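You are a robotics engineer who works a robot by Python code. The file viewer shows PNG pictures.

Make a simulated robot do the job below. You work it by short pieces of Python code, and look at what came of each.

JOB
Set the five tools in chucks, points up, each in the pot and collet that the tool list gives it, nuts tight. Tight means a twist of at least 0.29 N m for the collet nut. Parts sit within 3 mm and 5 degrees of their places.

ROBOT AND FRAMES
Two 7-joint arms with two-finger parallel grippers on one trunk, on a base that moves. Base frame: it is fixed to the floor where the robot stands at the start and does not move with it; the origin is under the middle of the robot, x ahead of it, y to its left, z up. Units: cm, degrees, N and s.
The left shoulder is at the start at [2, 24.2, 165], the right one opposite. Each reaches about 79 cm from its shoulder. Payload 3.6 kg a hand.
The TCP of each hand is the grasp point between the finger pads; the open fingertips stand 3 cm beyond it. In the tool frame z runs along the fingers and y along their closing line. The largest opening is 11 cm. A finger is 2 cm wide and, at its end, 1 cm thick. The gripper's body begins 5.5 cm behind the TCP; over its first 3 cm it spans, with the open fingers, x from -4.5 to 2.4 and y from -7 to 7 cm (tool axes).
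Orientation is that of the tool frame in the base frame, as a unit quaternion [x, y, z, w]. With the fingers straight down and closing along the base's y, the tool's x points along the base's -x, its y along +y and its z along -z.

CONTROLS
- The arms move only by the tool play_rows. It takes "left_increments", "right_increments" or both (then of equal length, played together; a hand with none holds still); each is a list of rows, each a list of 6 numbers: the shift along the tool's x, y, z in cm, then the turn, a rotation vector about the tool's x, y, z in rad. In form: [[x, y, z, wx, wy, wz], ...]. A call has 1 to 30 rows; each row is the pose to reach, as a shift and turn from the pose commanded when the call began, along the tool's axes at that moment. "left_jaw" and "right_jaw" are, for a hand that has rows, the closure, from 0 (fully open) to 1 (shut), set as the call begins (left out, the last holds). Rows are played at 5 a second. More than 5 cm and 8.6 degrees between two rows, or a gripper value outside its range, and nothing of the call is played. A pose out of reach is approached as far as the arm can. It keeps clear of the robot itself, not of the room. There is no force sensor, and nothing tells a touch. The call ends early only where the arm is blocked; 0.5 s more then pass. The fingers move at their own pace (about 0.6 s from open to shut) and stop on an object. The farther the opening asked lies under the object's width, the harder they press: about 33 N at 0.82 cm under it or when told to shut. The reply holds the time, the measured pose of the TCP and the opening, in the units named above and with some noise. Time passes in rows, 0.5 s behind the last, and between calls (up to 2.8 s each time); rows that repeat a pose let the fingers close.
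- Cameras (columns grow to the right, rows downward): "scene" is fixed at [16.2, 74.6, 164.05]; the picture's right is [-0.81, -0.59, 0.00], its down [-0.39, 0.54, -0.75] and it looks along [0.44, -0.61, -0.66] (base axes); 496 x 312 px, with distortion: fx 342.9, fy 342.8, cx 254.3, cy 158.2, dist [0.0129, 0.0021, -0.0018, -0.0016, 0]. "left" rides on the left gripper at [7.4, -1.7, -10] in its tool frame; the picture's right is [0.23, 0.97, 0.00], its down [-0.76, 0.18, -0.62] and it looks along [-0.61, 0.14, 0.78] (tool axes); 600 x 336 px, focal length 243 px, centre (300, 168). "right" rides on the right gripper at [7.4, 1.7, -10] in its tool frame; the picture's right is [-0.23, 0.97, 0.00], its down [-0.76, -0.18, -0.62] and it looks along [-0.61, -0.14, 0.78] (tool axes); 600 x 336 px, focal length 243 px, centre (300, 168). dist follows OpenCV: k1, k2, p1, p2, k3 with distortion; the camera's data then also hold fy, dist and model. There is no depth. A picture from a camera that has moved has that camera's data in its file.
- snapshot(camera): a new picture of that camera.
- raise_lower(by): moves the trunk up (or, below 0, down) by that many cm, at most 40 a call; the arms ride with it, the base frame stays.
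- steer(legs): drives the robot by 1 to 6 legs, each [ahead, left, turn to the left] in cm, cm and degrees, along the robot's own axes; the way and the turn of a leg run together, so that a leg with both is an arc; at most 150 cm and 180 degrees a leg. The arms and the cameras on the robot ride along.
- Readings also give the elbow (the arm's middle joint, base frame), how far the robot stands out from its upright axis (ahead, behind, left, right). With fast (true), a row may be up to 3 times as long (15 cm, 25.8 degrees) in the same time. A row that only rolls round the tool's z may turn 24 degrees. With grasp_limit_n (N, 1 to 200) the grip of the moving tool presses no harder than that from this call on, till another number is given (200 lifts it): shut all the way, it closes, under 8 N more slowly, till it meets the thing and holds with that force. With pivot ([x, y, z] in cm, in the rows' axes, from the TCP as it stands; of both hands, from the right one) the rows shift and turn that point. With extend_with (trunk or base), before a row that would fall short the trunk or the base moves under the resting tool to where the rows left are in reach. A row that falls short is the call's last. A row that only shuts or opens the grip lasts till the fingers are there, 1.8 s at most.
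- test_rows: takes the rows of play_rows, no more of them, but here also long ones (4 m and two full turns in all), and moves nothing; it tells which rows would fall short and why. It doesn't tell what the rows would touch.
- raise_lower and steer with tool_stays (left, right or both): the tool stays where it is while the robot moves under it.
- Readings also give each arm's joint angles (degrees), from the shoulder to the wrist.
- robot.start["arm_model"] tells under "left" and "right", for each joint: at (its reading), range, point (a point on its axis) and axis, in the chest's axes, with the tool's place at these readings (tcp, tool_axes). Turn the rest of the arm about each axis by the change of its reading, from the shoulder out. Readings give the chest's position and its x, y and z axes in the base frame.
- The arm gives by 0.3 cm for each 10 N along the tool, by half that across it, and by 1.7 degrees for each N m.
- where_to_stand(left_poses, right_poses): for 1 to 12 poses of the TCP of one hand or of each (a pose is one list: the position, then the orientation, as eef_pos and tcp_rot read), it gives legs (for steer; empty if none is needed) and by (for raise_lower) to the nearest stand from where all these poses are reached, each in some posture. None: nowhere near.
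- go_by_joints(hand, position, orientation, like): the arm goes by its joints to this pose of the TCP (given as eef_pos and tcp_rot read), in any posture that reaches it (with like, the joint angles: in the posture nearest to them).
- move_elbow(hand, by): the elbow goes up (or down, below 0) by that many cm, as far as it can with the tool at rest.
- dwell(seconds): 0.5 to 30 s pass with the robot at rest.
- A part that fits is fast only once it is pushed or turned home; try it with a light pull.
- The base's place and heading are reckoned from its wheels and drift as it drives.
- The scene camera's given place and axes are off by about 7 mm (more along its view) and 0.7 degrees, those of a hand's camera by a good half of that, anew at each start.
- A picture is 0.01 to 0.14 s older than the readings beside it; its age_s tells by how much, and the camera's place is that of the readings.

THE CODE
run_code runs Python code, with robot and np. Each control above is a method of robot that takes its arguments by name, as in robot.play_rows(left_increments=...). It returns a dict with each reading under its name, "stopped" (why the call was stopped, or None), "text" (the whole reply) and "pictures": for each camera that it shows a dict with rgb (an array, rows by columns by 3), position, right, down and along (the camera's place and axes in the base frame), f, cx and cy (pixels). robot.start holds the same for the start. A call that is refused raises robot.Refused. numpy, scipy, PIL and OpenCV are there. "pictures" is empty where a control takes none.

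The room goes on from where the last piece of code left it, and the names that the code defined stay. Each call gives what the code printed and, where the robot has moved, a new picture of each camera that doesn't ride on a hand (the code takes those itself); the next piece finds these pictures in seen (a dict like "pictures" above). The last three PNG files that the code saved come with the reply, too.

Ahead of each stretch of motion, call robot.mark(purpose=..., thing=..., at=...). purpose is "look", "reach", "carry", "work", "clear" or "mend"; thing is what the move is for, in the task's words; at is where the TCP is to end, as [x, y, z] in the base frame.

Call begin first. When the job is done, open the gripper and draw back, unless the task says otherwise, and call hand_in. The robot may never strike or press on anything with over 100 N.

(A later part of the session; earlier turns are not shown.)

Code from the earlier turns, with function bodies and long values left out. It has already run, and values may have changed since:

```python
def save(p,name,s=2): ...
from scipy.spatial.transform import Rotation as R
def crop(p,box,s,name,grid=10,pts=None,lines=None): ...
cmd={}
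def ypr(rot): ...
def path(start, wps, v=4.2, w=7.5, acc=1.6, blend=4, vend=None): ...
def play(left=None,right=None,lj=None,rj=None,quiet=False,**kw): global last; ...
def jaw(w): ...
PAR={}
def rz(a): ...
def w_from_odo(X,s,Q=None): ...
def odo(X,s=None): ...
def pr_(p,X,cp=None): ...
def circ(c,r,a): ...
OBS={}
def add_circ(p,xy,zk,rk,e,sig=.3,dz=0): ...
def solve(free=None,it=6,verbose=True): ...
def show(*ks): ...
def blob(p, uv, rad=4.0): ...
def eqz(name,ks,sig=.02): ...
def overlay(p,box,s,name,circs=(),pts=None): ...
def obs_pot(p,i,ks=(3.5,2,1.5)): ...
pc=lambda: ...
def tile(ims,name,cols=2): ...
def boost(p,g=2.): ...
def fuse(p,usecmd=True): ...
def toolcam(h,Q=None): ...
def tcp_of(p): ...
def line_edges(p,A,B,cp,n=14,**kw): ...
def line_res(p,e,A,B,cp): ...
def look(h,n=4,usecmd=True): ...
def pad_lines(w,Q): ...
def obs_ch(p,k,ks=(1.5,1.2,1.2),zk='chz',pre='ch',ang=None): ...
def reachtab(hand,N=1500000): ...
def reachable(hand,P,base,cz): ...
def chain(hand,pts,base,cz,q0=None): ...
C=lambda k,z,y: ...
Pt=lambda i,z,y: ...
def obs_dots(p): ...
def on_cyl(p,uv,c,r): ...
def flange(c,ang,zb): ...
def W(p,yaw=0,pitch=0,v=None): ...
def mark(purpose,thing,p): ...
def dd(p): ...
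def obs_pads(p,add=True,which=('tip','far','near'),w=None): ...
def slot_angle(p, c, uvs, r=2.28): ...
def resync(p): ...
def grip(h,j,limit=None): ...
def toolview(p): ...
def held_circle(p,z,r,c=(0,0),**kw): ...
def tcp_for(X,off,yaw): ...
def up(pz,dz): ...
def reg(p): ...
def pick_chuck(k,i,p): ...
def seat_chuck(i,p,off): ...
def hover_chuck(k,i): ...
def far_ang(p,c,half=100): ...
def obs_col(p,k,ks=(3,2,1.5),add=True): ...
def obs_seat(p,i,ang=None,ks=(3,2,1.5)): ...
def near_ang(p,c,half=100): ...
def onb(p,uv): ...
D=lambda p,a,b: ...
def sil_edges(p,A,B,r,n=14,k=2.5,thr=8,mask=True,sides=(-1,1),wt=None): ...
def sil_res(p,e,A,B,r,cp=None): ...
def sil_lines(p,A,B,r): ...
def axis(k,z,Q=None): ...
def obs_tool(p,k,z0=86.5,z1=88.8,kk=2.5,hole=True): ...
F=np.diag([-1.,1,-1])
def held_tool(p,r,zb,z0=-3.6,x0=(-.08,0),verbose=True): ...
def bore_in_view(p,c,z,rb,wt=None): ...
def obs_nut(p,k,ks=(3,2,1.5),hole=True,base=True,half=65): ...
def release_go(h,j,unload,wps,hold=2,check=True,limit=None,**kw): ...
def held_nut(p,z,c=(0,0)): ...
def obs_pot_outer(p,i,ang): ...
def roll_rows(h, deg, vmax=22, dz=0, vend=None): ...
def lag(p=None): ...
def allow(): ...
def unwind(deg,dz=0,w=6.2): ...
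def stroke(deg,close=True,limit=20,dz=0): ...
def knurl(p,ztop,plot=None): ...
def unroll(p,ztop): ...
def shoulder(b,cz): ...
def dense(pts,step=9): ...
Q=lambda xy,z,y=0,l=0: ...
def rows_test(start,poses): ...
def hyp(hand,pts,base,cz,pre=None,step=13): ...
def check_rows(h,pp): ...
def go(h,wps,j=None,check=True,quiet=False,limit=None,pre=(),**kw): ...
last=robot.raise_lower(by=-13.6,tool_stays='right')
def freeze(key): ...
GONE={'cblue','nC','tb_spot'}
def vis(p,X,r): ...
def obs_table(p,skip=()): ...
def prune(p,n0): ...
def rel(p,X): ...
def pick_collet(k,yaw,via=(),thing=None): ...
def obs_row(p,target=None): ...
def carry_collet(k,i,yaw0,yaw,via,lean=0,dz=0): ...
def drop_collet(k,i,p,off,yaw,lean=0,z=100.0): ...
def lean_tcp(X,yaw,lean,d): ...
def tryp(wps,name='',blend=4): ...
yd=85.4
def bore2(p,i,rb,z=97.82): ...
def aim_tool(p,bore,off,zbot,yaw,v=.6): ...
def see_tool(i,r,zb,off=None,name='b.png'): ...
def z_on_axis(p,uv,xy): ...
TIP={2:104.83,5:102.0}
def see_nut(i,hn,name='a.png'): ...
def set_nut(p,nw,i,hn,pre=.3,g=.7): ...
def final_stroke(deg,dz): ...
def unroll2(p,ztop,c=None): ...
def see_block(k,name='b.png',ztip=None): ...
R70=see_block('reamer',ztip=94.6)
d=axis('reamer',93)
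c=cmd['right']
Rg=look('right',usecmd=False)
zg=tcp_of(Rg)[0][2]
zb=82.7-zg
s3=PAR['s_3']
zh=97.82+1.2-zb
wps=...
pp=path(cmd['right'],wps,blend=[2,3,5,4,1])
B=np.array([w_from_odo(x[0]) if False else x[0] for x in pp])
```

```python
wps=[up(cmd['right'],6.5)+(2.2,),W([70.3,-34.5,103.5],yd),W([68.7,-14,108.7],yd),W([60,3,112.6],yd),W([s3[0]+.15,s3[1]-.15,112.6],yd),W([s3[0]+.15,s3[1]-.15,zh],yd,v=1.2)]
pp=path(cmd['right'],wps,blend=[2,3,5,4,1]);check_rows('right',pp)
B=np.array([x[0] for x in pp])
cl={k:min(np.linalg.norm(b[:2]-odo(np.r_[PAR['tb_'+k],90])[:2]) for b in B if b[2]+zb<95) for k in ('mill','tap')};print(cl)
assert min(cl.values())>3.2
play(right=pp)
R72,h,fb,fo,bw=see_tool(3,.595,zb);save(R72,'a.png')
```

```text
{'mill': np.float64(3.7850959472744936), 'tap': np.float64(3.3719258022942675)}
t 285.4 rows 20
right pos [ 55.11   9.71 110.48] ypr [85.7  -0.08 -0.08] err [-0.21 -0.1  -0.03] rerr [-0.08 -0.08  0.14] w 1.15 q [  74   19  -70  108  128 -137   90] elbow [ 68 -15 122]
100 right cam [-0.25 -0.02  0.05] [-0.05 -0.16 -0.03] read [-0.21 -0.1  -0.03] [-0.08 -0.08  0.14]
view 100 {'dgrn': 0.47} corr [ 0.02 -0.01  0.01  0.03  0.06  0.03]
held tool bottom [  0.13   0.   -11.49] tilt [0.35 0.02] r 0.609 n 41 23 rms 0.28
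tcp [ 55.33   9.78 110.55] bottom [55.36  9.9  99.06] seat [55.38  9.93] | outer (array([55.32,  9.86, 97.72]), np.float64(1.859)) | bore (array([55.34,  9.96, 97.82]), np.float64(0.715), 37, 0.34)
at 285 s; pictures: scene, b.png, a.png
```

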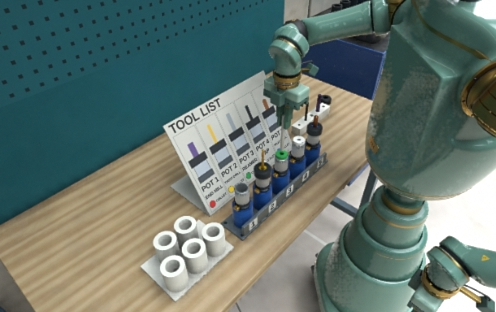

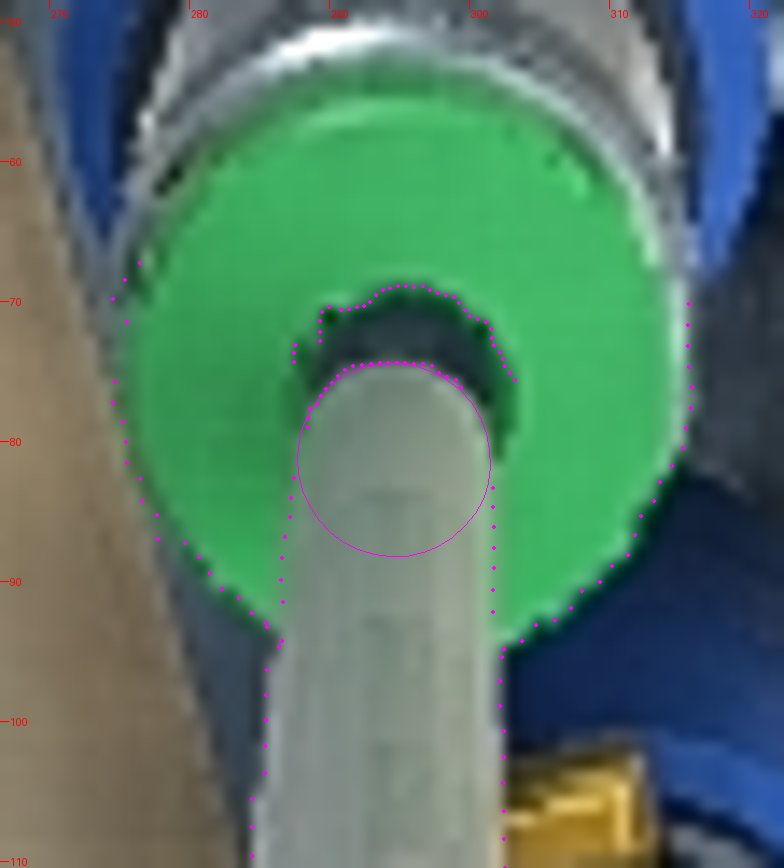

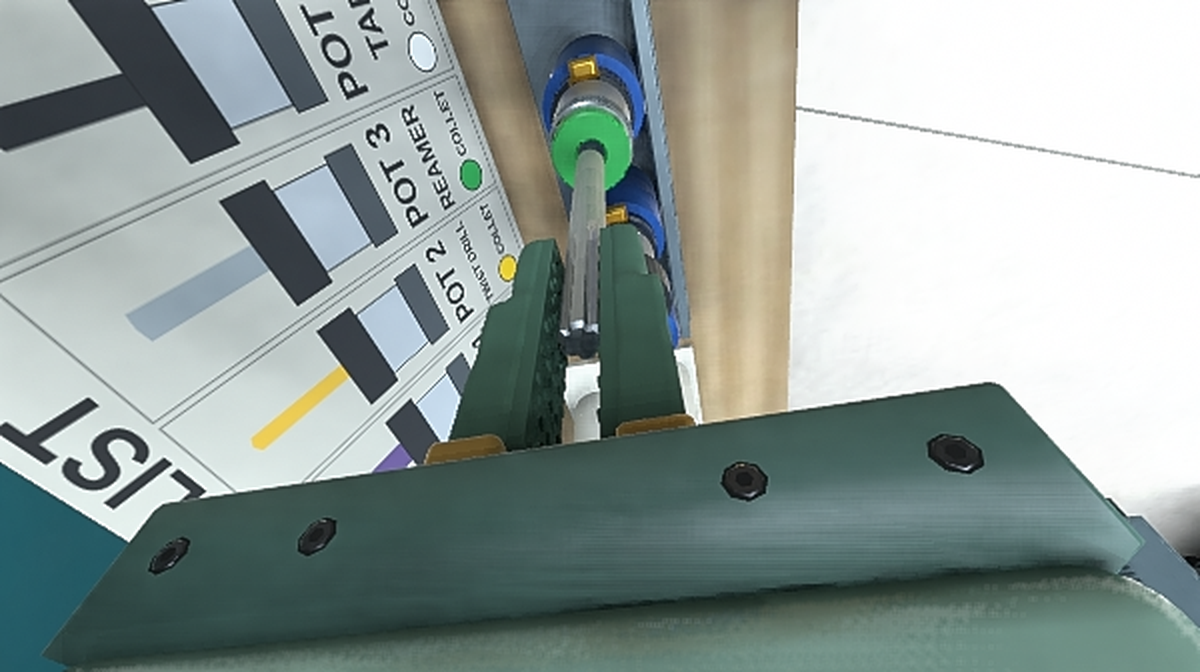

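```python
offr=h[0].copy();c=cmd['right']
go('right',[(c[0]+np.array([-0.05,0.02,-0.95]),c[1],.6)],check=False)
R73,h,fb,fo,bw=see_tool(3,.6,zb,offr)
```

```text
t 286.3 rows 2
right pos [ 55.08   9.9  109.6 ] ypr [85.7  -0.08 -0.08] err [-0.19  0.07  0.04] rerr [-0.08 -0.08  0.14] w 1.15 q [  72   19  -70  108  126 -137   89] elbow [ 68 -15 121]
101 right cam [-0.34 -0.05  0.15] [-0.12 -0.17 -0.02] read [-0.19  0.07  0.04] [-0.08 -0.08  0.14]
view 101 {'dgrn': 0.23} corr [-0.   -0.01 -0.    0.03 -0.01  0.01]
held tool bottom [ -0.03   0.03 -11.49] tilt [ 1.07 -0.05] r 0.597 n 43 21 rms 0.55
tcp [ 55.25   9.8  109.66] bottom [55.28  9.91 98.18] seat [55.38  9.93] | outer (array([55.29,  9.89, 97.72]), np.float64(1.871)) | bore (array([55.28,  9.76, 97.82]), np.float64(0.513), 34, 0.71)
at 286 s; pictures: scene, b.png
```

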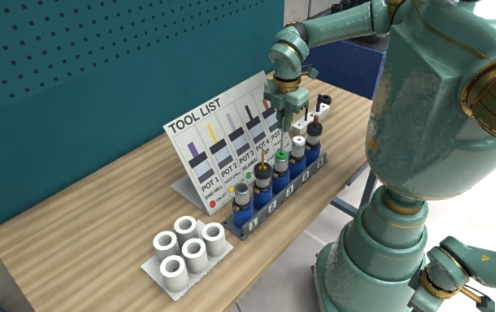

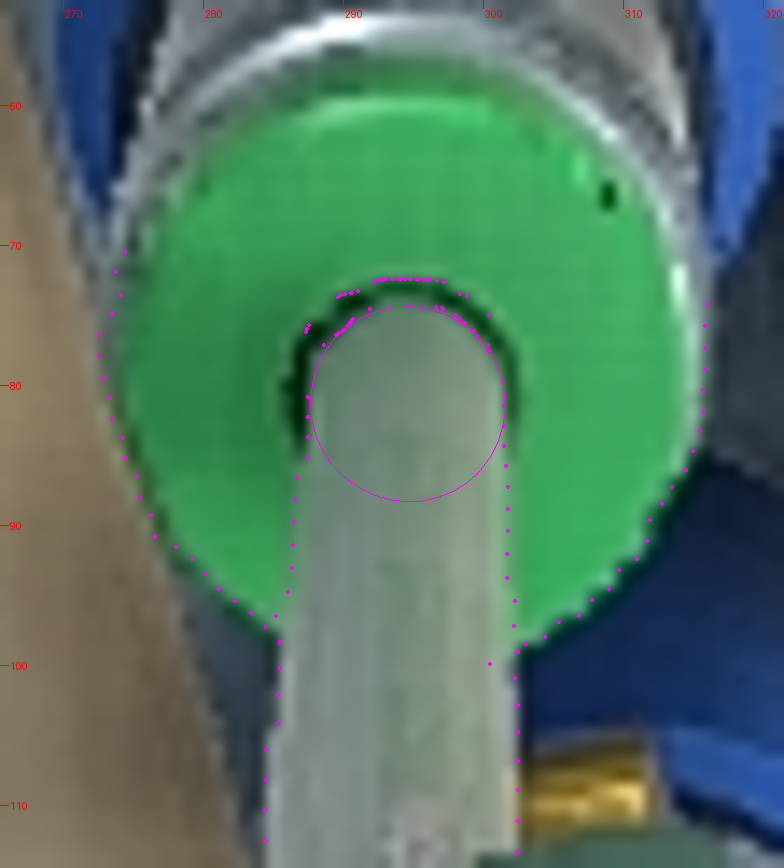

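```python
def insert_tool(i,p,off,zg,bore,dxy=(0,0),box=(255,55,335,195)):
    c=cmd['right'];e0=(p['camtcp'][0]-p['cmd'][0])[2]
    go('right',[(c[0]+np.array([dxy[0],dxy[1],-0.9]),c[1],.5)],check=False)
    q=look('right',usecmd=False);dd(q);obs_row(q)
    P,Rm=tcp_of(q);bw=P+Rm.apply(F@off);e1=(q['camtcp'][0]-q['cmd'][0])[2];print('tcp',P,'bottom',bw,'z err change',round(e1-e0,2))
    a=crop(q,box,6,None)
    if e1-e0>.2 or bw[2]>97.5: a.save('b.png');print('held up?');return q
    c=cmd['right'];yaw=ypr(Rm)[0]
    T=tcp_for([*bore,zg+9.77-0.35],np.array([off[0],off[1],0]),yaw)
    tgt=(c[0]+(odo(T)-odo(P))*np.array([.6,.6,1]),c[1])
    mark('work',TOOLN[i],tgt[0])
    go('right',[(tgt[0]+[0,0,.8],c[1],1.0),(tgt[0],c[1],.5)],check=False,blend=.3)
    q2=look('right',usecmd=False);dd(q2);obs_row(q2)
    P,Rm=tcp_of(q2);print('tcp',P,'expected z',zg+9.77)
    tile([crop(p,box,6,None),a,crop(q2,box,6,None)],'b.png',3);return q2
TOOLN={1:'end mill',2:'twist drill',3:'reamer',4:'tap'}
R74=insert_tool(3,R73,offr,zg,(55.34,9.93),dxy=(0.03,0))
```

```text
t 286.9 rows 2
right pos [ 55.13   9.93 108.67] ypr [85.54  0.01 -0.32] err [-0.17  0.1   0.01] rerr [-0.01 -0.32 -0.02] w 1.15 q [  71   19  -70  108  124 -137   89] elbow [ 68 -15 120]
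102 right cam [-0.4   0.02  0.09] [ 0.04 -0.2   0.02] read [-0.17  0.1   0.01] [-0.01 -0.32 -0.02]
view 102 {'dgrn': 0.32} corr [ 0.   -0.02 -0.    0.05  0.    0.02]
tcp [ 55.27   9.86 108.73] bottom [55.34  9.99 97.24] z err change -0.06
t 288.7 rows 7
right pos [ 55.07   9.78 103.94] ypr [85.7   0.08 -0.08] err [-0.26 -0.01  0.4 ] rerr [ 0.08 -0.08  0.14] w 1.15 q [  61   18  -68  106  114 -137   84] elbow [ 66 -16 115]
103 right cam [-0.39  0.13  0.47] [ 0.14 -0.15  0.08] read [-0.26 -0.01  0.4 ] [ 0.08 -0.08  0.14]
view 103 {'dgrn': 0.37} corr [-0.   -0.02 -0.    0.06 -0.01  0.02]
tcp [ 55.28   9.81 104.  ] expected z 103.9566509427639
at 289 s; pictures: scene, b.png
```

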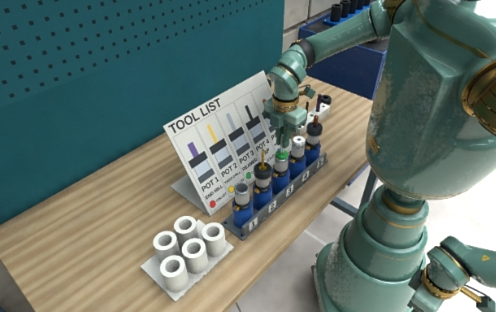

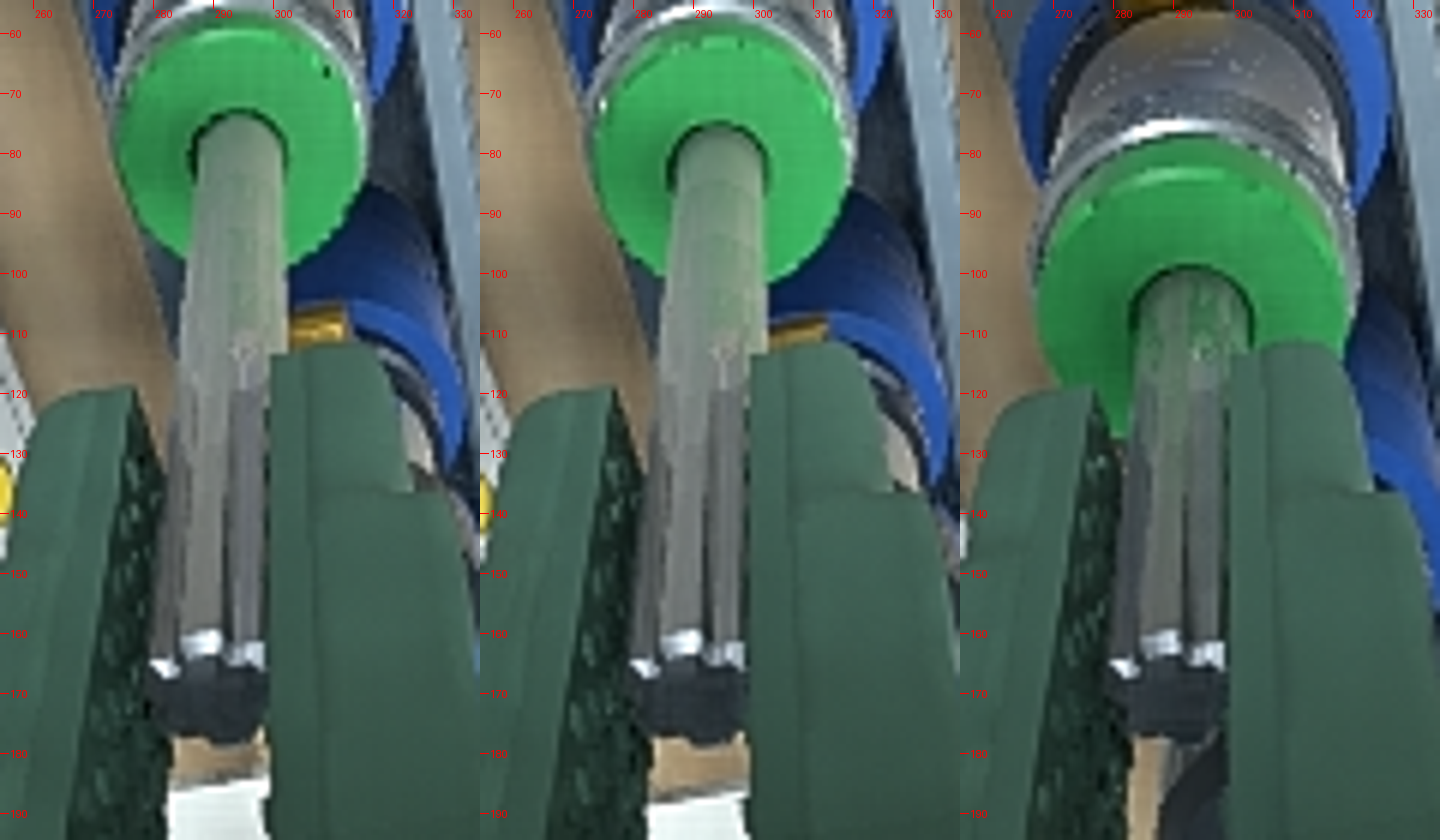

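```python
TIP[3]=104.55
yn=160;c=cmd['right'];n=PAR['nD']
mark('clear','reamer',c[0]+[0,0,6])
unl=(c[0]+[0,0,.35],c[1])
wps=[up(unl,6.5)+(2.8,),W([66,-8,111],110),W([71.5,-34,102],145),W([*n,95],yn),W([*n,90],yn,v=2)]
pp=[unl]*2+path(unl,wps,blend=[2,6,5,2.5]);check_rows('right',pp);print(len(pp))
mark('reach','nut',W([*n,85.55])[0])
play(right=pp,rj=jaw(6.6),grasp_limit_n=200)
R75=look('right',usecmd=False);dd(R75);obs_table(R75);print(PAR['nD'],rel(R75,[*PAR['nD'],84.56]))
overlay(R75,(0,0,600,336),2,'a.png',[([*PAR['nD'],84.56],1.08),([*PAR['nD'],82.08],2.5)])
```

```text
24
t 294.1 rows 24
right pos [ 68.31 -45.46  89.96] ypr [160.43  -0.21  -0.15] err [ 0.02 -0.05 -0.04] rerr [ 0.07 -0.25  0.27] w 6.6 q [ 16 105 -83 110  82 -24 -98] elbow [ 60 -52 136]
104 right cam [-0.23  0.04  0.1 ] [ 0.1  -0.18  0.25] read [ 0.02 -0.05 -0.04] [ 0.07 -0.25  0.27]
view 104 {'nD': 0.25} corr [ 0.01 -0.01  0.    0.09  0.07 -0.02]
[ 68.34 -45.48] [-0.02  0.07 -5.45]
at 294 s; pictures: scene, a.png
```

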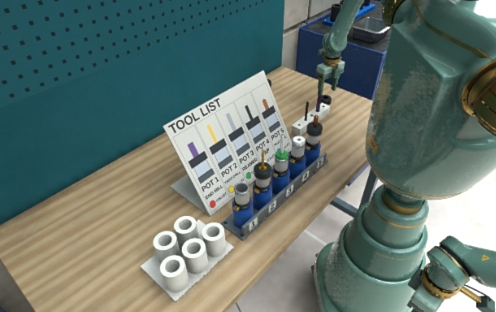

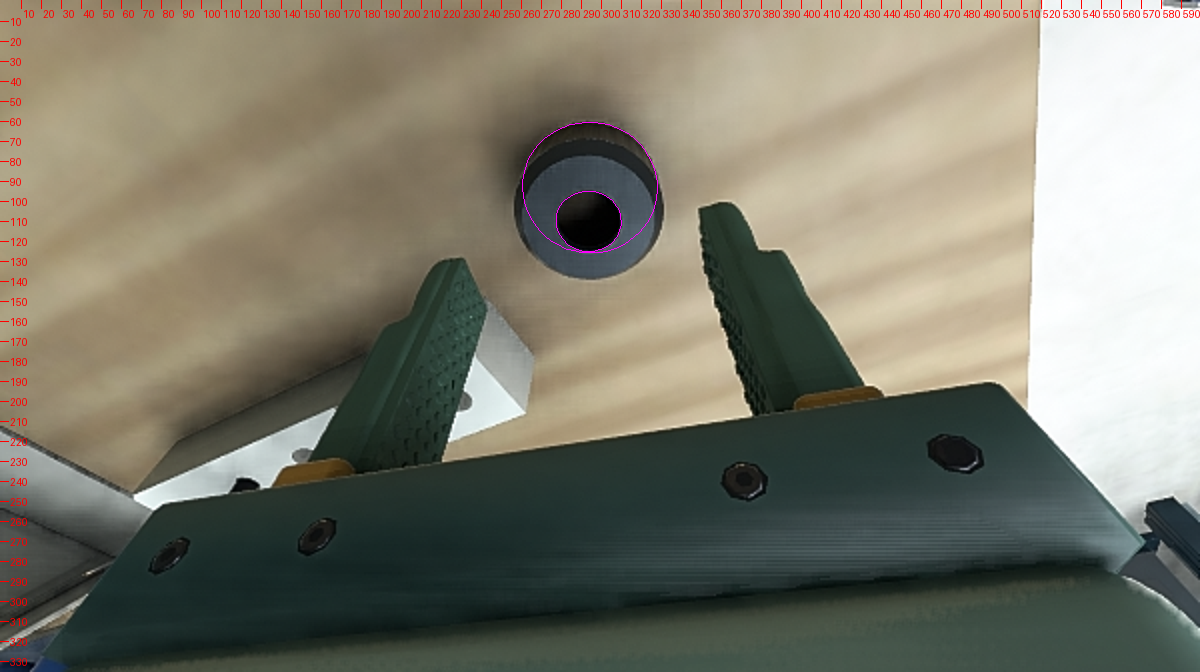

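```python
resync(R75);n=PAR['nD']
go('right',[W([*n,85.55],yn,v=1.5)])
R76=look('right',usecmd=False);dd(R76);obs_table(R76);r_=rel(R76,[*PAR['nD'],84.56]);print(r_)
assert abs(r_[1])<.3 and abs(r_[0])<.3
grip('right',jaw(4.1),limit=7.5);GONE.add('nD');print(last['right_width'])
R77=look('right',usecmd=False);f=held_nut(R77,r_[2]);hn=-r_[2]
crop(R77,(200,60,400,230),5,'a.png',pts=f[2])
s3=PAR['s_3']
for y2 in (270,280,290,300):
    wps=[up(cmd['right'],8)+(2.5,),W([72,-34,103],yn+30),W([66,-8,111.5],yn+85),W([*s3,111.5],y2),W([*s3,99.5],y2,v=1.5)]
    tryp(wps,y2,blend=[3,5,6,1.5])
```

```text
t 295.3 rows 4
right pos [ 68.25 -45.31  85.52] ypr [160.3    0.3    0.28] err [-0.04  0.1  -0.03] rerr [-0.17  0.38  0.14] w 6.6 q [ 15  97 -83 103  79 -23 -96] elbow [ 61 -52 132]
105 right cam [-0.09  0.02  0.06] [-0.18  0.29  0.16] read [-0.04  0.1  -0.03] [-0.17  0.38  0.14]
view 105 {'nD': 0.34} corr [-0.   -0.01 -0.    0.09 -0.09 -0.04]
[ 0.03 -0.02 -0.96]
t 296.9 rows 1
right pos [ 68.25 -45.34  85.56] ypr [159.85   0.32   0.17] err [-0.04  0.07  0.01] rerr [-0.05  0.36 -0.31] w 5.07 q [ 15  97 -83 103  79 -22 -95] elbow [ 61 -52 132]
5.07
held nut [ 0.01  0.02 -0.96] 1.076 45 0.15
270 ok 30
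280 ok 30
290 ok 31
300 ok 32
at 297 s; pictures: scene, a.png
```

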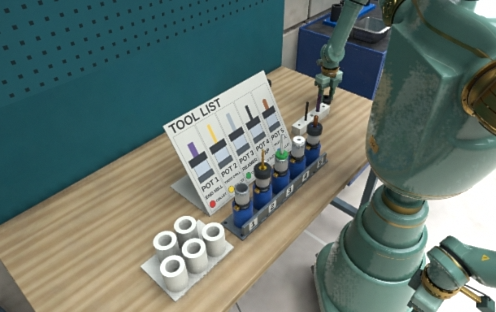

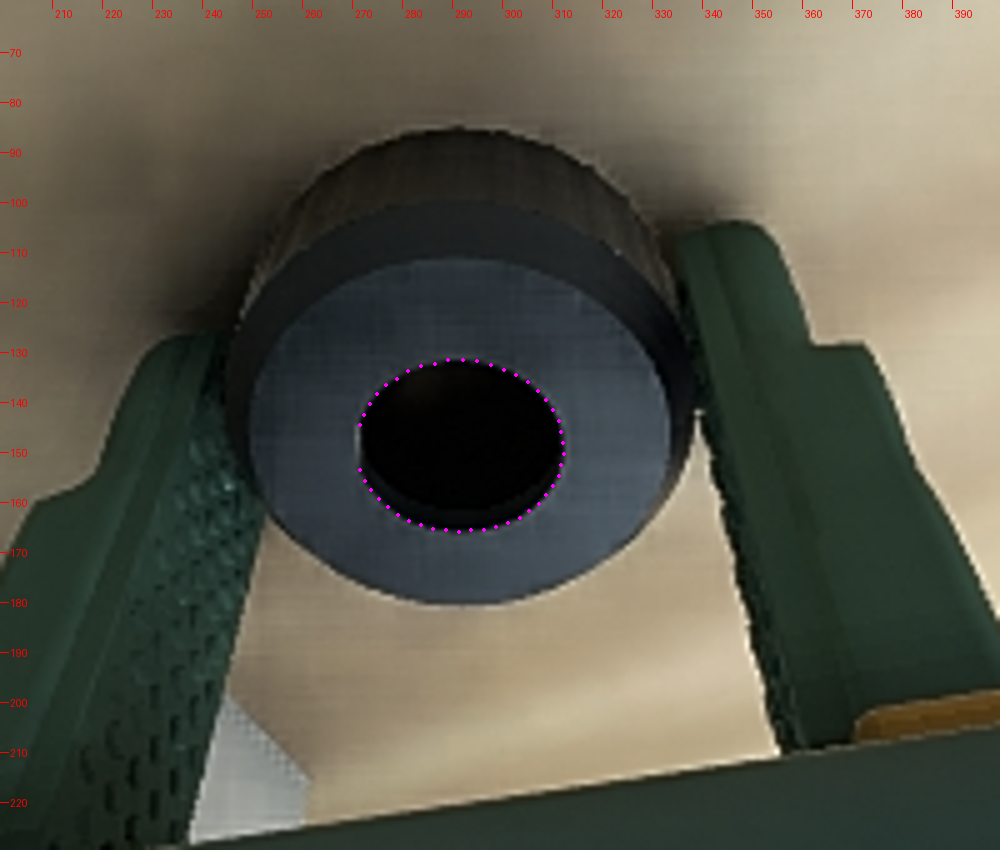

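```python
y2=302;offn=np.array([f[0][0],f[0][1],0])
T=tcp_for([*s3,98.89+hn],offn,y2)+[.12,-.05,0]
mark('carry','nut',W(T)[0])
go('right',[up(cmd['right'],8)+(2.5,),W([72,-34,103],yn+30),W([66,-8,111.5],yn+95),W([T[0],T[1],111.5],y2),W([T[0],T[1],109.1],y2,v=1.3)],blend=[3,5,6,1],j=jaw(4.1),limit=25)
R78=look('right',usecmd=False);dd(R78);obs_row(R78);f=held_nut(R78,-hn)
P,Rm=tcp_of(R78);print('tcp',P,'nut',P+Rm.apply(F@f[0]),s3,allow())
overlay(R78,(0,0,600,336),2,'a.png',[([*s3,97.72],1.778),([*PAR['s_4'],97.72],1.778)])
```

```text
t 302.5 rows 26
right pos [ 55.22   9.88 109.02] ypr [-57.9    0.11  -0.2 ] err [-0.04 -0.03 -0.08] rerr [-0.2   0.11 -0.06] w 5.01 q [  70   19  -69  108  125 -138 -127] elbow [ 68 -15 120]
107 right cam [-0.16 -0.19 -0.05] [-0.04  0.08 -0.11] read [-0.04 -0.03 -0.08] [-0.2   0.11 -0.06]
view 107 {'dgrn': 0.38} corr [ 0.02 -0.01  0.01  0.02  0.07  0.  ]
held nut [ 0.01  0.02 -0.96] 1.089 41 0.16
tcp [ 55.4    9.84 109.04] nut [ 55.42   9.84 108.07] [55.38  9.93] ["right joints allow a turn about the tool's z of: [360.0, -60.0]"]
at 303 s; pictures: scene, a.png
```

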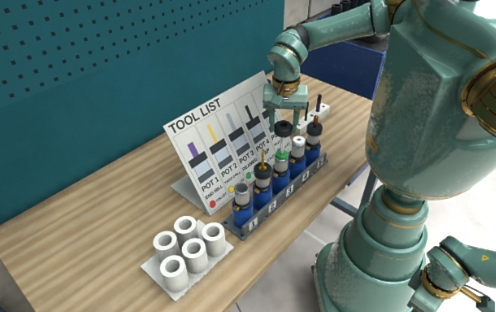

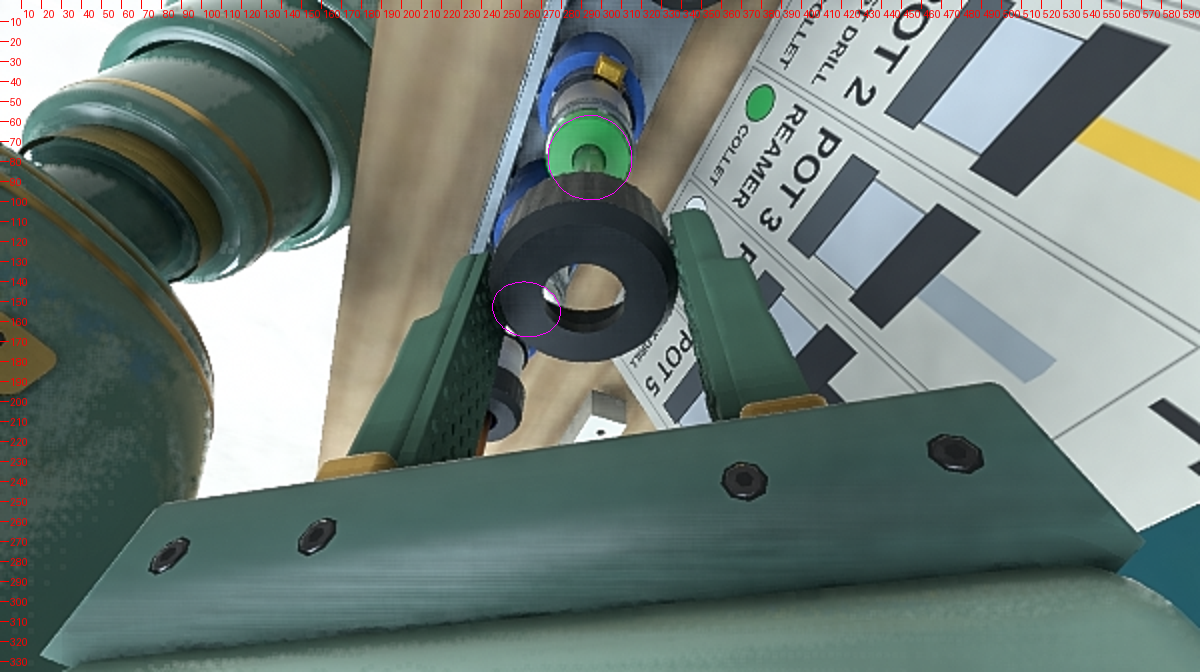

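```python
y2=311;c=cmd['right'];P,Rm=tcp_of(R78)
offn=np.array([f[0][0],f[0][1],0]);T=tcp_for([55.35,9.93,101.7],offn,y2);d=odo(T)-odo(P)
go('right',[(c[0]+d*[1,1,0]+[0,0,-1.2],W(T,304)[1],1.2),(c[0]+d,W(T,y2)[1],1.8)],blend=.6)
R79,f,nw=see_nut(3,hn)
```

```text
t 304.1 rows 6
right pos [ 55.14   9.99 101.63] ypr [-49.03   0.15  -0.06] err [-0.05  0.   -0.13] rerr [-0.15 -0.06 -0.2 ] w 5.01 q [  56   17  -66  104  109 -138 -144] elbow [ 65 -16 113]
108 right cam [-0.24 -0.13 -0.06] [-0.22 -0.06 -0.46] read [-0.05  0.   -0.13] [-0.15 -0.06 -0.2 ]
view 108 {'dgrn': 0.61} corr [ 0.01 -0.03  0.    0.1   0.05  0.05]
held nut [ 0.01  0.03 -0.96] 1.08 35 0.23
tcp [ 55.36   9.94 101.71] nut [ 55.39   9.95 100.75] seat [55.38  9.93] d [0.01 0.02] tilt [ 0.09 -0.17] ["right joints allow a turn about the tool's z of: [330.0, -40.0]"]
at 304 s; pictures: scene, a.png
```

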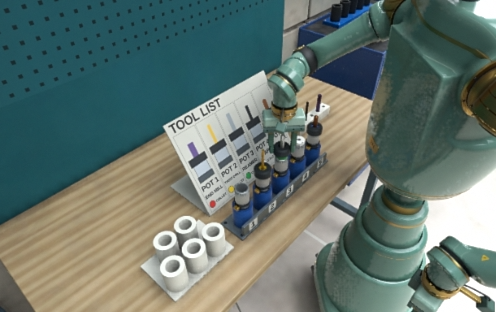

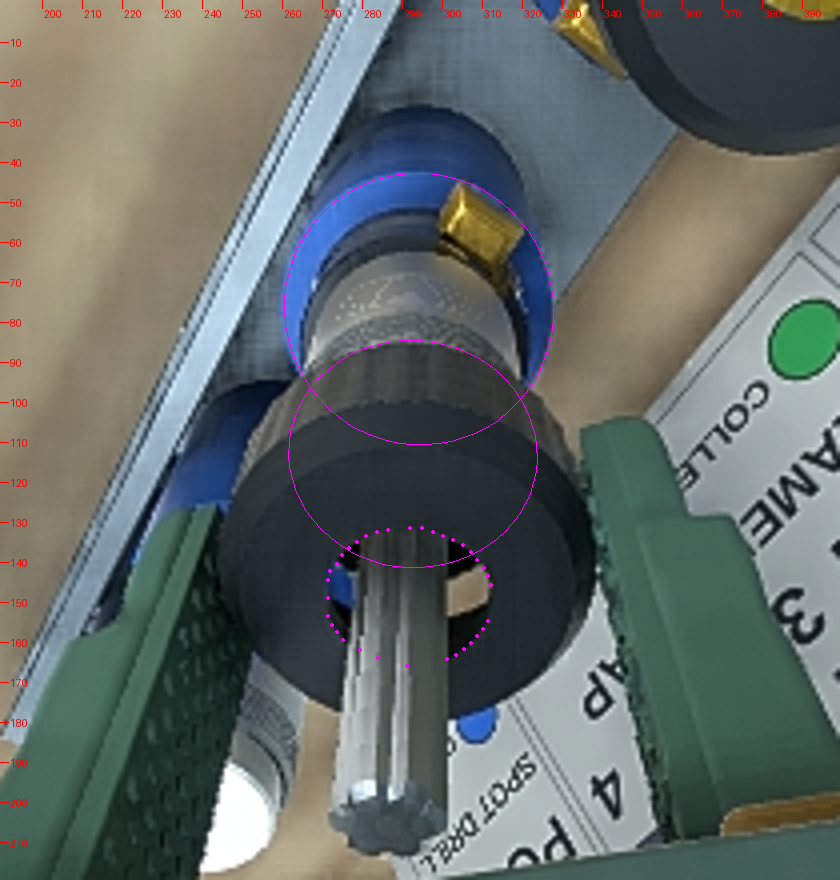

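```python
set_nut(R79,nw,3,hn,pre=.25)
R80,f,nw=see_nut(3,hn,'a.png')
assert abs(nw[2]-98.88)<.13 and np.linalg.norm(nw[:2]-PAR['s_3'])<.2
print(cmd['right'][0])
check_rows('right',roll_rows('right',308,dz=-.06))
mark('work','nut',cmd['right'][0])
stroke(308,close=False,limit=25,dz=-0.08)
R81=look('right',usecmd=False);dd(R81);print('lag',lag(R81),allow(),tcp_of(R81)[0])
crop(R81,(190,0,400,220),4,'b.png')
```

```text
t 305.2 rows 4
right pos [55.13  9.92 99.84] ypr [-49.29   0.16   0.2 ] err [-0.05 -0.05  0.18] rerr [ 0.01 -0.26 -0.45] w 5.01 q [  53   17  -65  103  105 -136 -147] elbow [ 64 -17 112]
109 right cam [-0.15 -0.08  0.21] [ 0.02 -0.16 -0.48] read [-0.05 -0.05  0.18] [ 0.01 -0.26 -0.45]
view 109 {'dgrn': 0.44, 'dblu': 0.7} corr [ 0.   -0.    0.03  0.02  0.04 -0.02]
held nut [ 0.01  0.02 -0.96] 1.083 33 0.17
tcp [55.31  9.92 99.83] nut [55.34  9.92 98.87] seat [55.38  9.93] d [-0.04 -0.  ] tilt [0.21 0.02] ["right joints allow a turn about the tool's z of: [330.0, -30.0]"]
[55.18  9.97 99.66]
t 308.8 rows 16
right pos [55.24  9.93 99.67] ypr [2.98 0.12 0.11] err [ 0.06 -0.04  0.09] rerr [ 0.12 -0.11 -0.19] w 5.01 q [  76   21  -92  103  104 -104  152] elbow [ 69 -16 122]
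110 right cam [-0.12 -0.07  0.2 ] [ 0.1  -0.01 -0.19] read [ 0.06 -0.04  0.09] [ 0.12 -0.11 -0.19]
lag -0.19 ["right joints allow a turn about the tool's z of: [20.0, -340.0]"] [55.36  9.88 99.72]
at 309 s; pictures: scene, a.png, b.png
```

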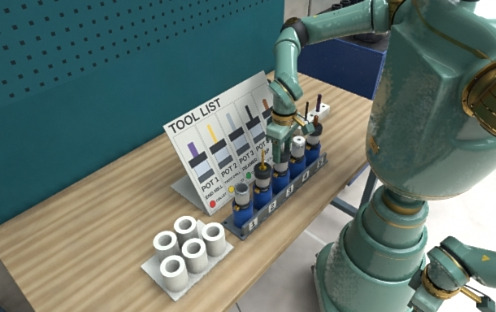

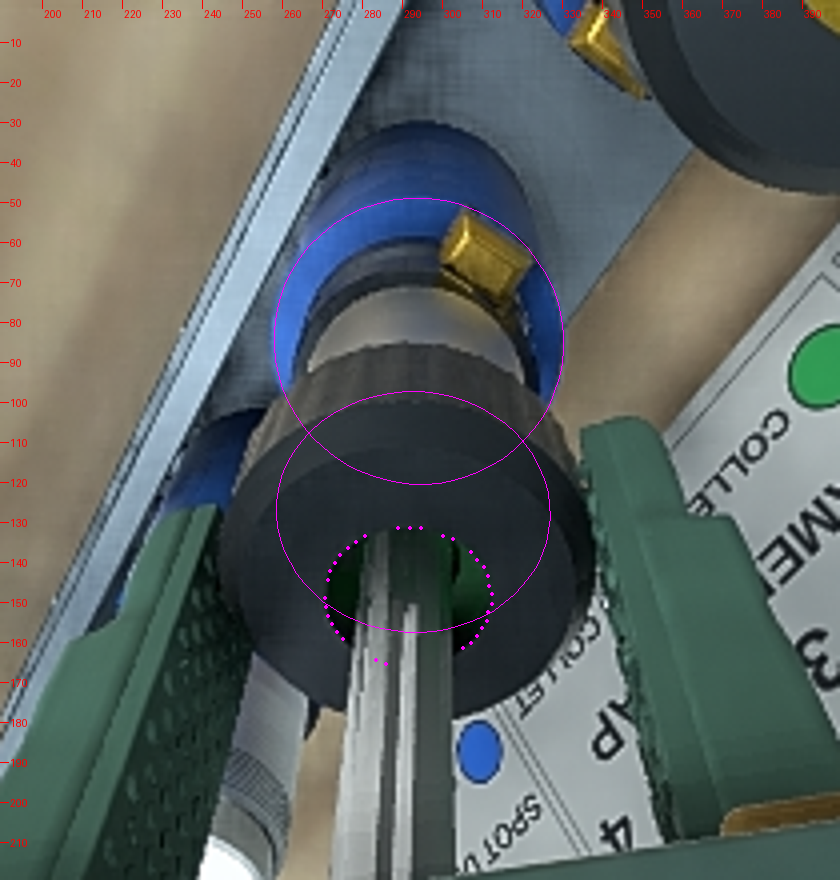

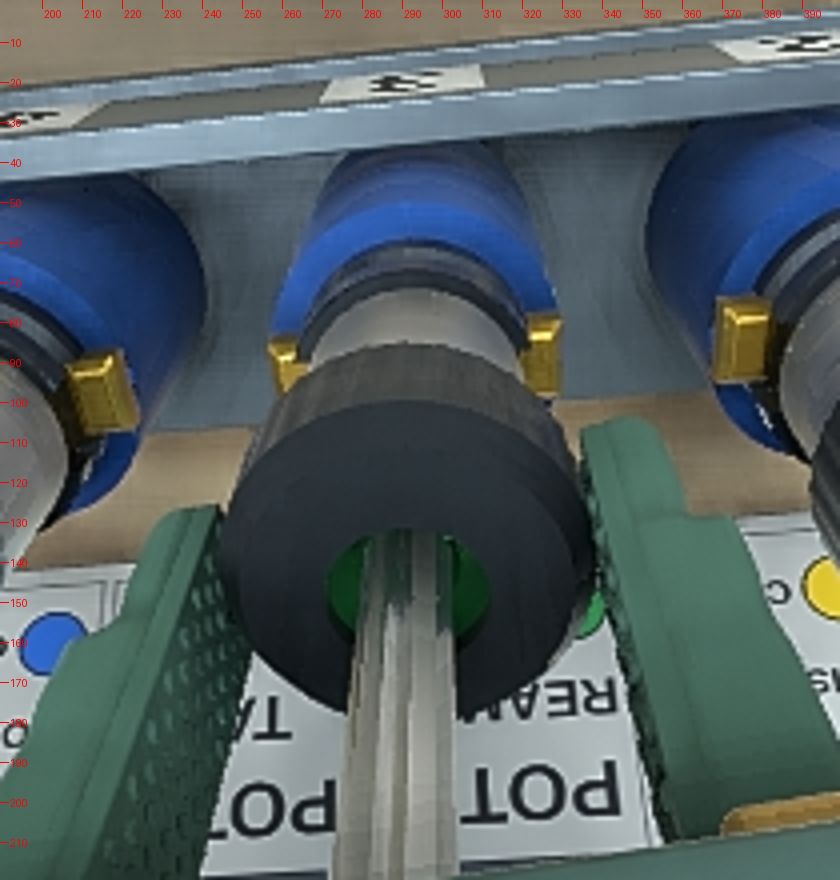

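```python
unwind(310,dz=.27)
stroke(310,limit=20,dz=-.175)
R82=look('right',usecmd=False);print('lag',lag(R82),allow())
unwind(310,dz=.175)
stroke(310,limit=20,dz=-.175)
R83=look('right',usecmd=False);print('lag',lag(R83),allow())
unwind(310,dz=.15)
Ra=look('right',usecmd=False);print('lag open',lag(Ra))
final_stroke(282,-.13)
R84=look('right',usecmd=False);dd(R84);print('lag',lag(R84),allow())
tile([crop(x,(220,60,365,200),4,None) for x in (R82,R83,Ra,R84)],'a.png')
tile([unroll2(R81,-.96),unroll2(R82,-1.2),unroll2(R83,-1.37),unroll2(Ra,-1.5),unroll2(R84,-1.5)],'b.png',1)
```

```text
t 312.7 rows 18
right pos [55.3   9.93 99.67] ypr [-46.67  -0.17  -0.2 ] err [ 0.12 -0.04 -0.18] rerr [-0.01  0.26  0.17] w 6.23 q [  52   16  -63  103  105 -138 -150] elbow [ 63 -17 112]
t 317.3 rows 19
right pos [55.11  9.98 99.56] ypr [ 2.98 -0.    0.  ] err [-0.07  0.01 -0.11] rerr [ 0.    0.   -0.19] w 5.03 q [  75   21  -91  103  104 -104  152] elbow [ 68 -16 121]
lag -0.17 ["right joints allow a turn about the tool's z of: [20.0, -340.0]"]
t 321.6 rows 18
right pos [55.19 10.01 99.78] ypr [-46.77  -0.01  -0.26] err [ 0.01  0.04 -0.07] rerr [-0.16  0.2   0.06] w 6.2 q [  52   16  -63  103  105 -138 -150] elbow [ 63 -17 112]
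t 326.3 rows 19
right pos [55.19  9.94 99.6 ] ypr [ 2.86 -0.   -0.11] err [ 0.01 -0.03 -0.07] rerr [-0.11 -0.   -0.3 ] w 5.01 q [  75   21  -91  103  104 -105  153] elbow [ 68 -16 121]
lag -0.38 ["right joints allow a turn about the tool's z of: [20.0, -340.0]"]
t 330.3 rows 18
right pos [55.23  9.91 99.71] ypr [-46.92   0.2   -0.16] err [ 0.05 -0.06 -0.11] rerr [-0.26 -0.01 -0.09] w 6.22 q [  52   16  -63  102  105 -139 -149] elbow [ 63 -17 112]
lag open -0.14
t 334.7 rows 18
right pos [55.15 10.05 99.68] ypr [31.07 -0.05  0.25] err [-0.03  0.08 -0.01] rerr [ 0.19  0.17 -0.09] w 4.97 q [  72   21  -88  103  104 -108  125] elbow [ 68 -16 120]
114 right cam [-0.05 -0.06 -0.06] [ 0.03  0.14 -0.12] read [-0.03  0.08 -0.01] [ 0.19  0.17 -0.09]
lag -0.11 ["right joints allow a turn about the tool's z of: [50.0, -310.0]"]
centre [ 0.01  0.02 -0.96] phase deg 4.16 amp 1.08
centre [-0.02 -0.   -1.2 ] phase deg -5.5 amp 0.59
centre [ 0.07 -0.01 -1.37] phase deg -3.87 amp 0.49
centre [ 0.08 -0.12 -1.5 ] phase deg -2.12 amp 1.17
centre [ 0.11 -0.03 -1.5 ] phase deg -5.63 amp 0.63
at 335 s; pictures: scene, a.png, b.png
```

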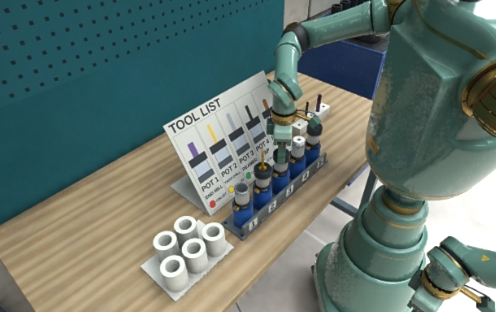

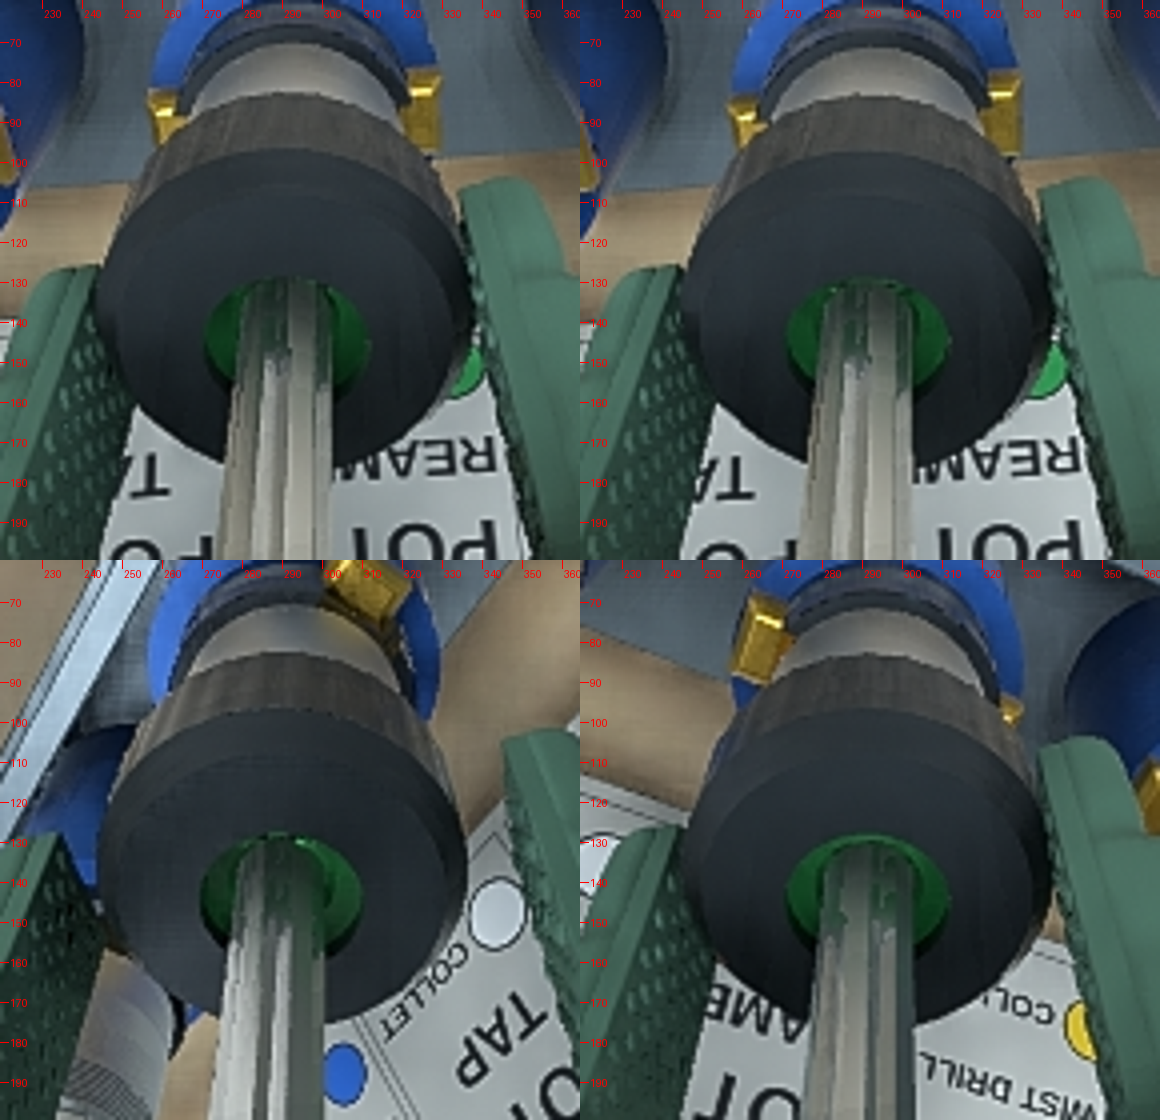

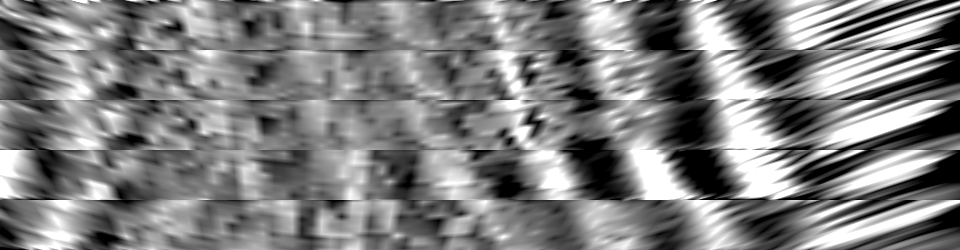

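```python
play(right=roll_rows('right',42,vmax=16,dz=-.02))
R85=look('right',usecmd=False);dd(R85);print('lag',lag(R85),allow())
tile([unroll2(Ra,-1.5),unroll2(R84,-1.5),unroll2(R85,-1.5)],'b.png',1)
tile([crop(x,(220,60,365,200),4,None) for x in (R84,R85)],'a.png')
```

```text
t 336.1 rows 4
right pos [55.27  9.85 99.53] ypr [-10.21   0.23   0.02] err [ 0.09 -0.12 -0.14] rerr [-0.02 -0.23  0.62] w 5.06 q [  75   21  -92  103  104 -104  166] elbow [ 68 -16 122]
115 right cam [ 0.03 -0.14  0.07] [-0.07 -0.16  0.48] read [ 0.09 -0.12 -0.14] [-0.02 -0.23  0.62]
lag 0.55 ["right joints allow a turn about the tool's z of: [10.0, -350.0]"]
centre [ 0.08 -0.12 -1.5 ] phase deg -2.12 amp 1.17
centre [ 0.11 -0.03 -1.5 ] phase deg -5.63 amp 0.63
centre [-0.   -0.02 -1.5 ] phase deg -1.47 amp 0.51
at 336 s; pictures: scene, b.png, a.png
```

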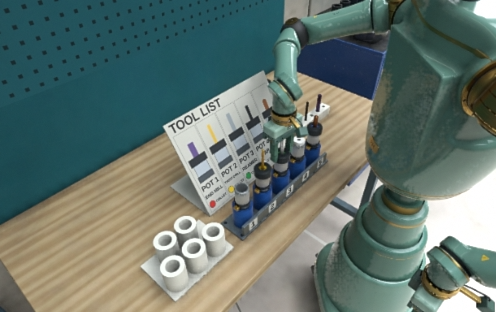

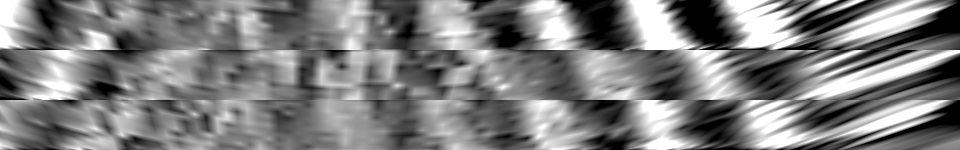

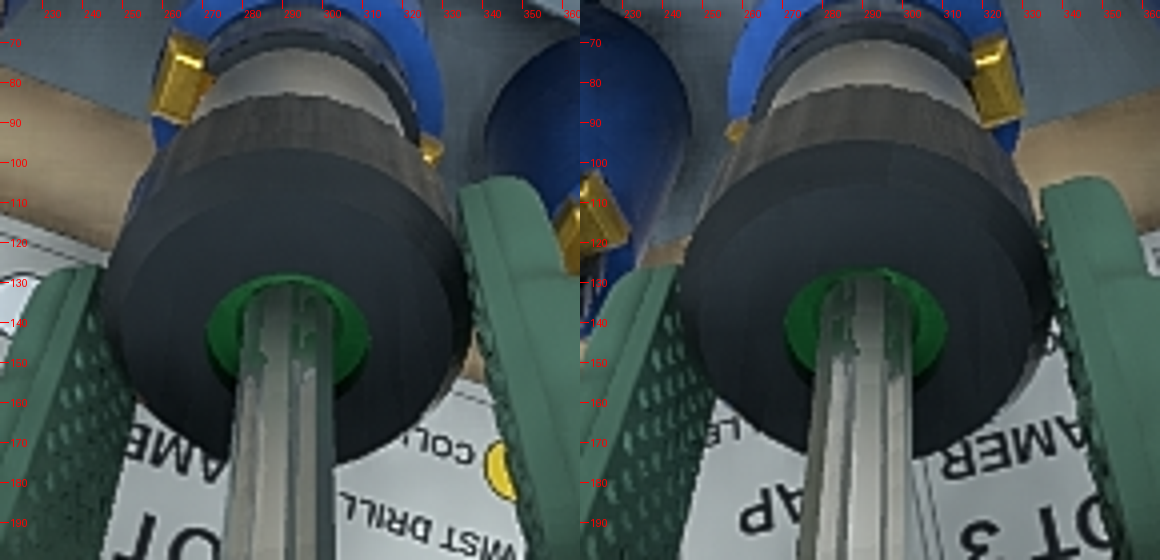

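```python
c=cmd['right'];d=axis('tap',93)
mark('clear','nut',c[0]+[0,0,10])
grip('right',jaw(6.2),limit=200)
q=look('right',usecmd=False);print('lag open',lag(q))
wps=[(c[0]+[0,0,10.5],c[1]*R.from_euler('z',-22,degrees=True),3.2),W([66,-9,108],55),W([d[0]+1,d[1]+1,103],yd-5),W([d[0],d[1],98.5],yd,v=2)]
pp=path(c,wps,blend=[1.8,6,2]);check_rows('right',pp);print(len(pp))
mark('reach','tap',W([d[0],d[1],93.1])[0])
play(right=pp)
R86=see_block('tap',ztip=93.6);save(R86,'a.png')
```

```text
t 336.8 rows 1
right pos [55.2   9.97 99.48] ypr [-10.78   0.24  -0.09] err [ 0.02 -0.   -0.19] rerr [-0.14 -0.22  0.05] w 6.24 q [  75   21  -92  103  104 -104  166] elbow [ 68 -16 122]
lag open 0.05
18
t 340.7 rows 18
right pos [ 65.91 -24.23  98.34] ypr [85.7  -0.17  0.16] err [-0.11  0.08 -0.16] rerr [-0.16  0.17  0.14] w 6.24 q [ 46  91 -75 135  89 -79  26] elbow [ 63 -50 130]
117 right cam [-0.22  0.11  0.01] [-0.14  0.04 -0.02] read [-0.11  0.08 -0.16] [-0.16  0.17  0.14]
view 117 {'sil': 0.36, 'tb_tap': 0.13} corr [-0.01 -0.02  0.    0.15 -0.04 -0.01]
[ 66.13 -24.37] [0.02 0.  ] [0.47] [-0.04 -0.03 -5.41] [ -0.02  -0.03 -12.41] tcp [ 66.11 -24.32  98.41]
at 341 s; pictures: scene, b.png, a.png
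```

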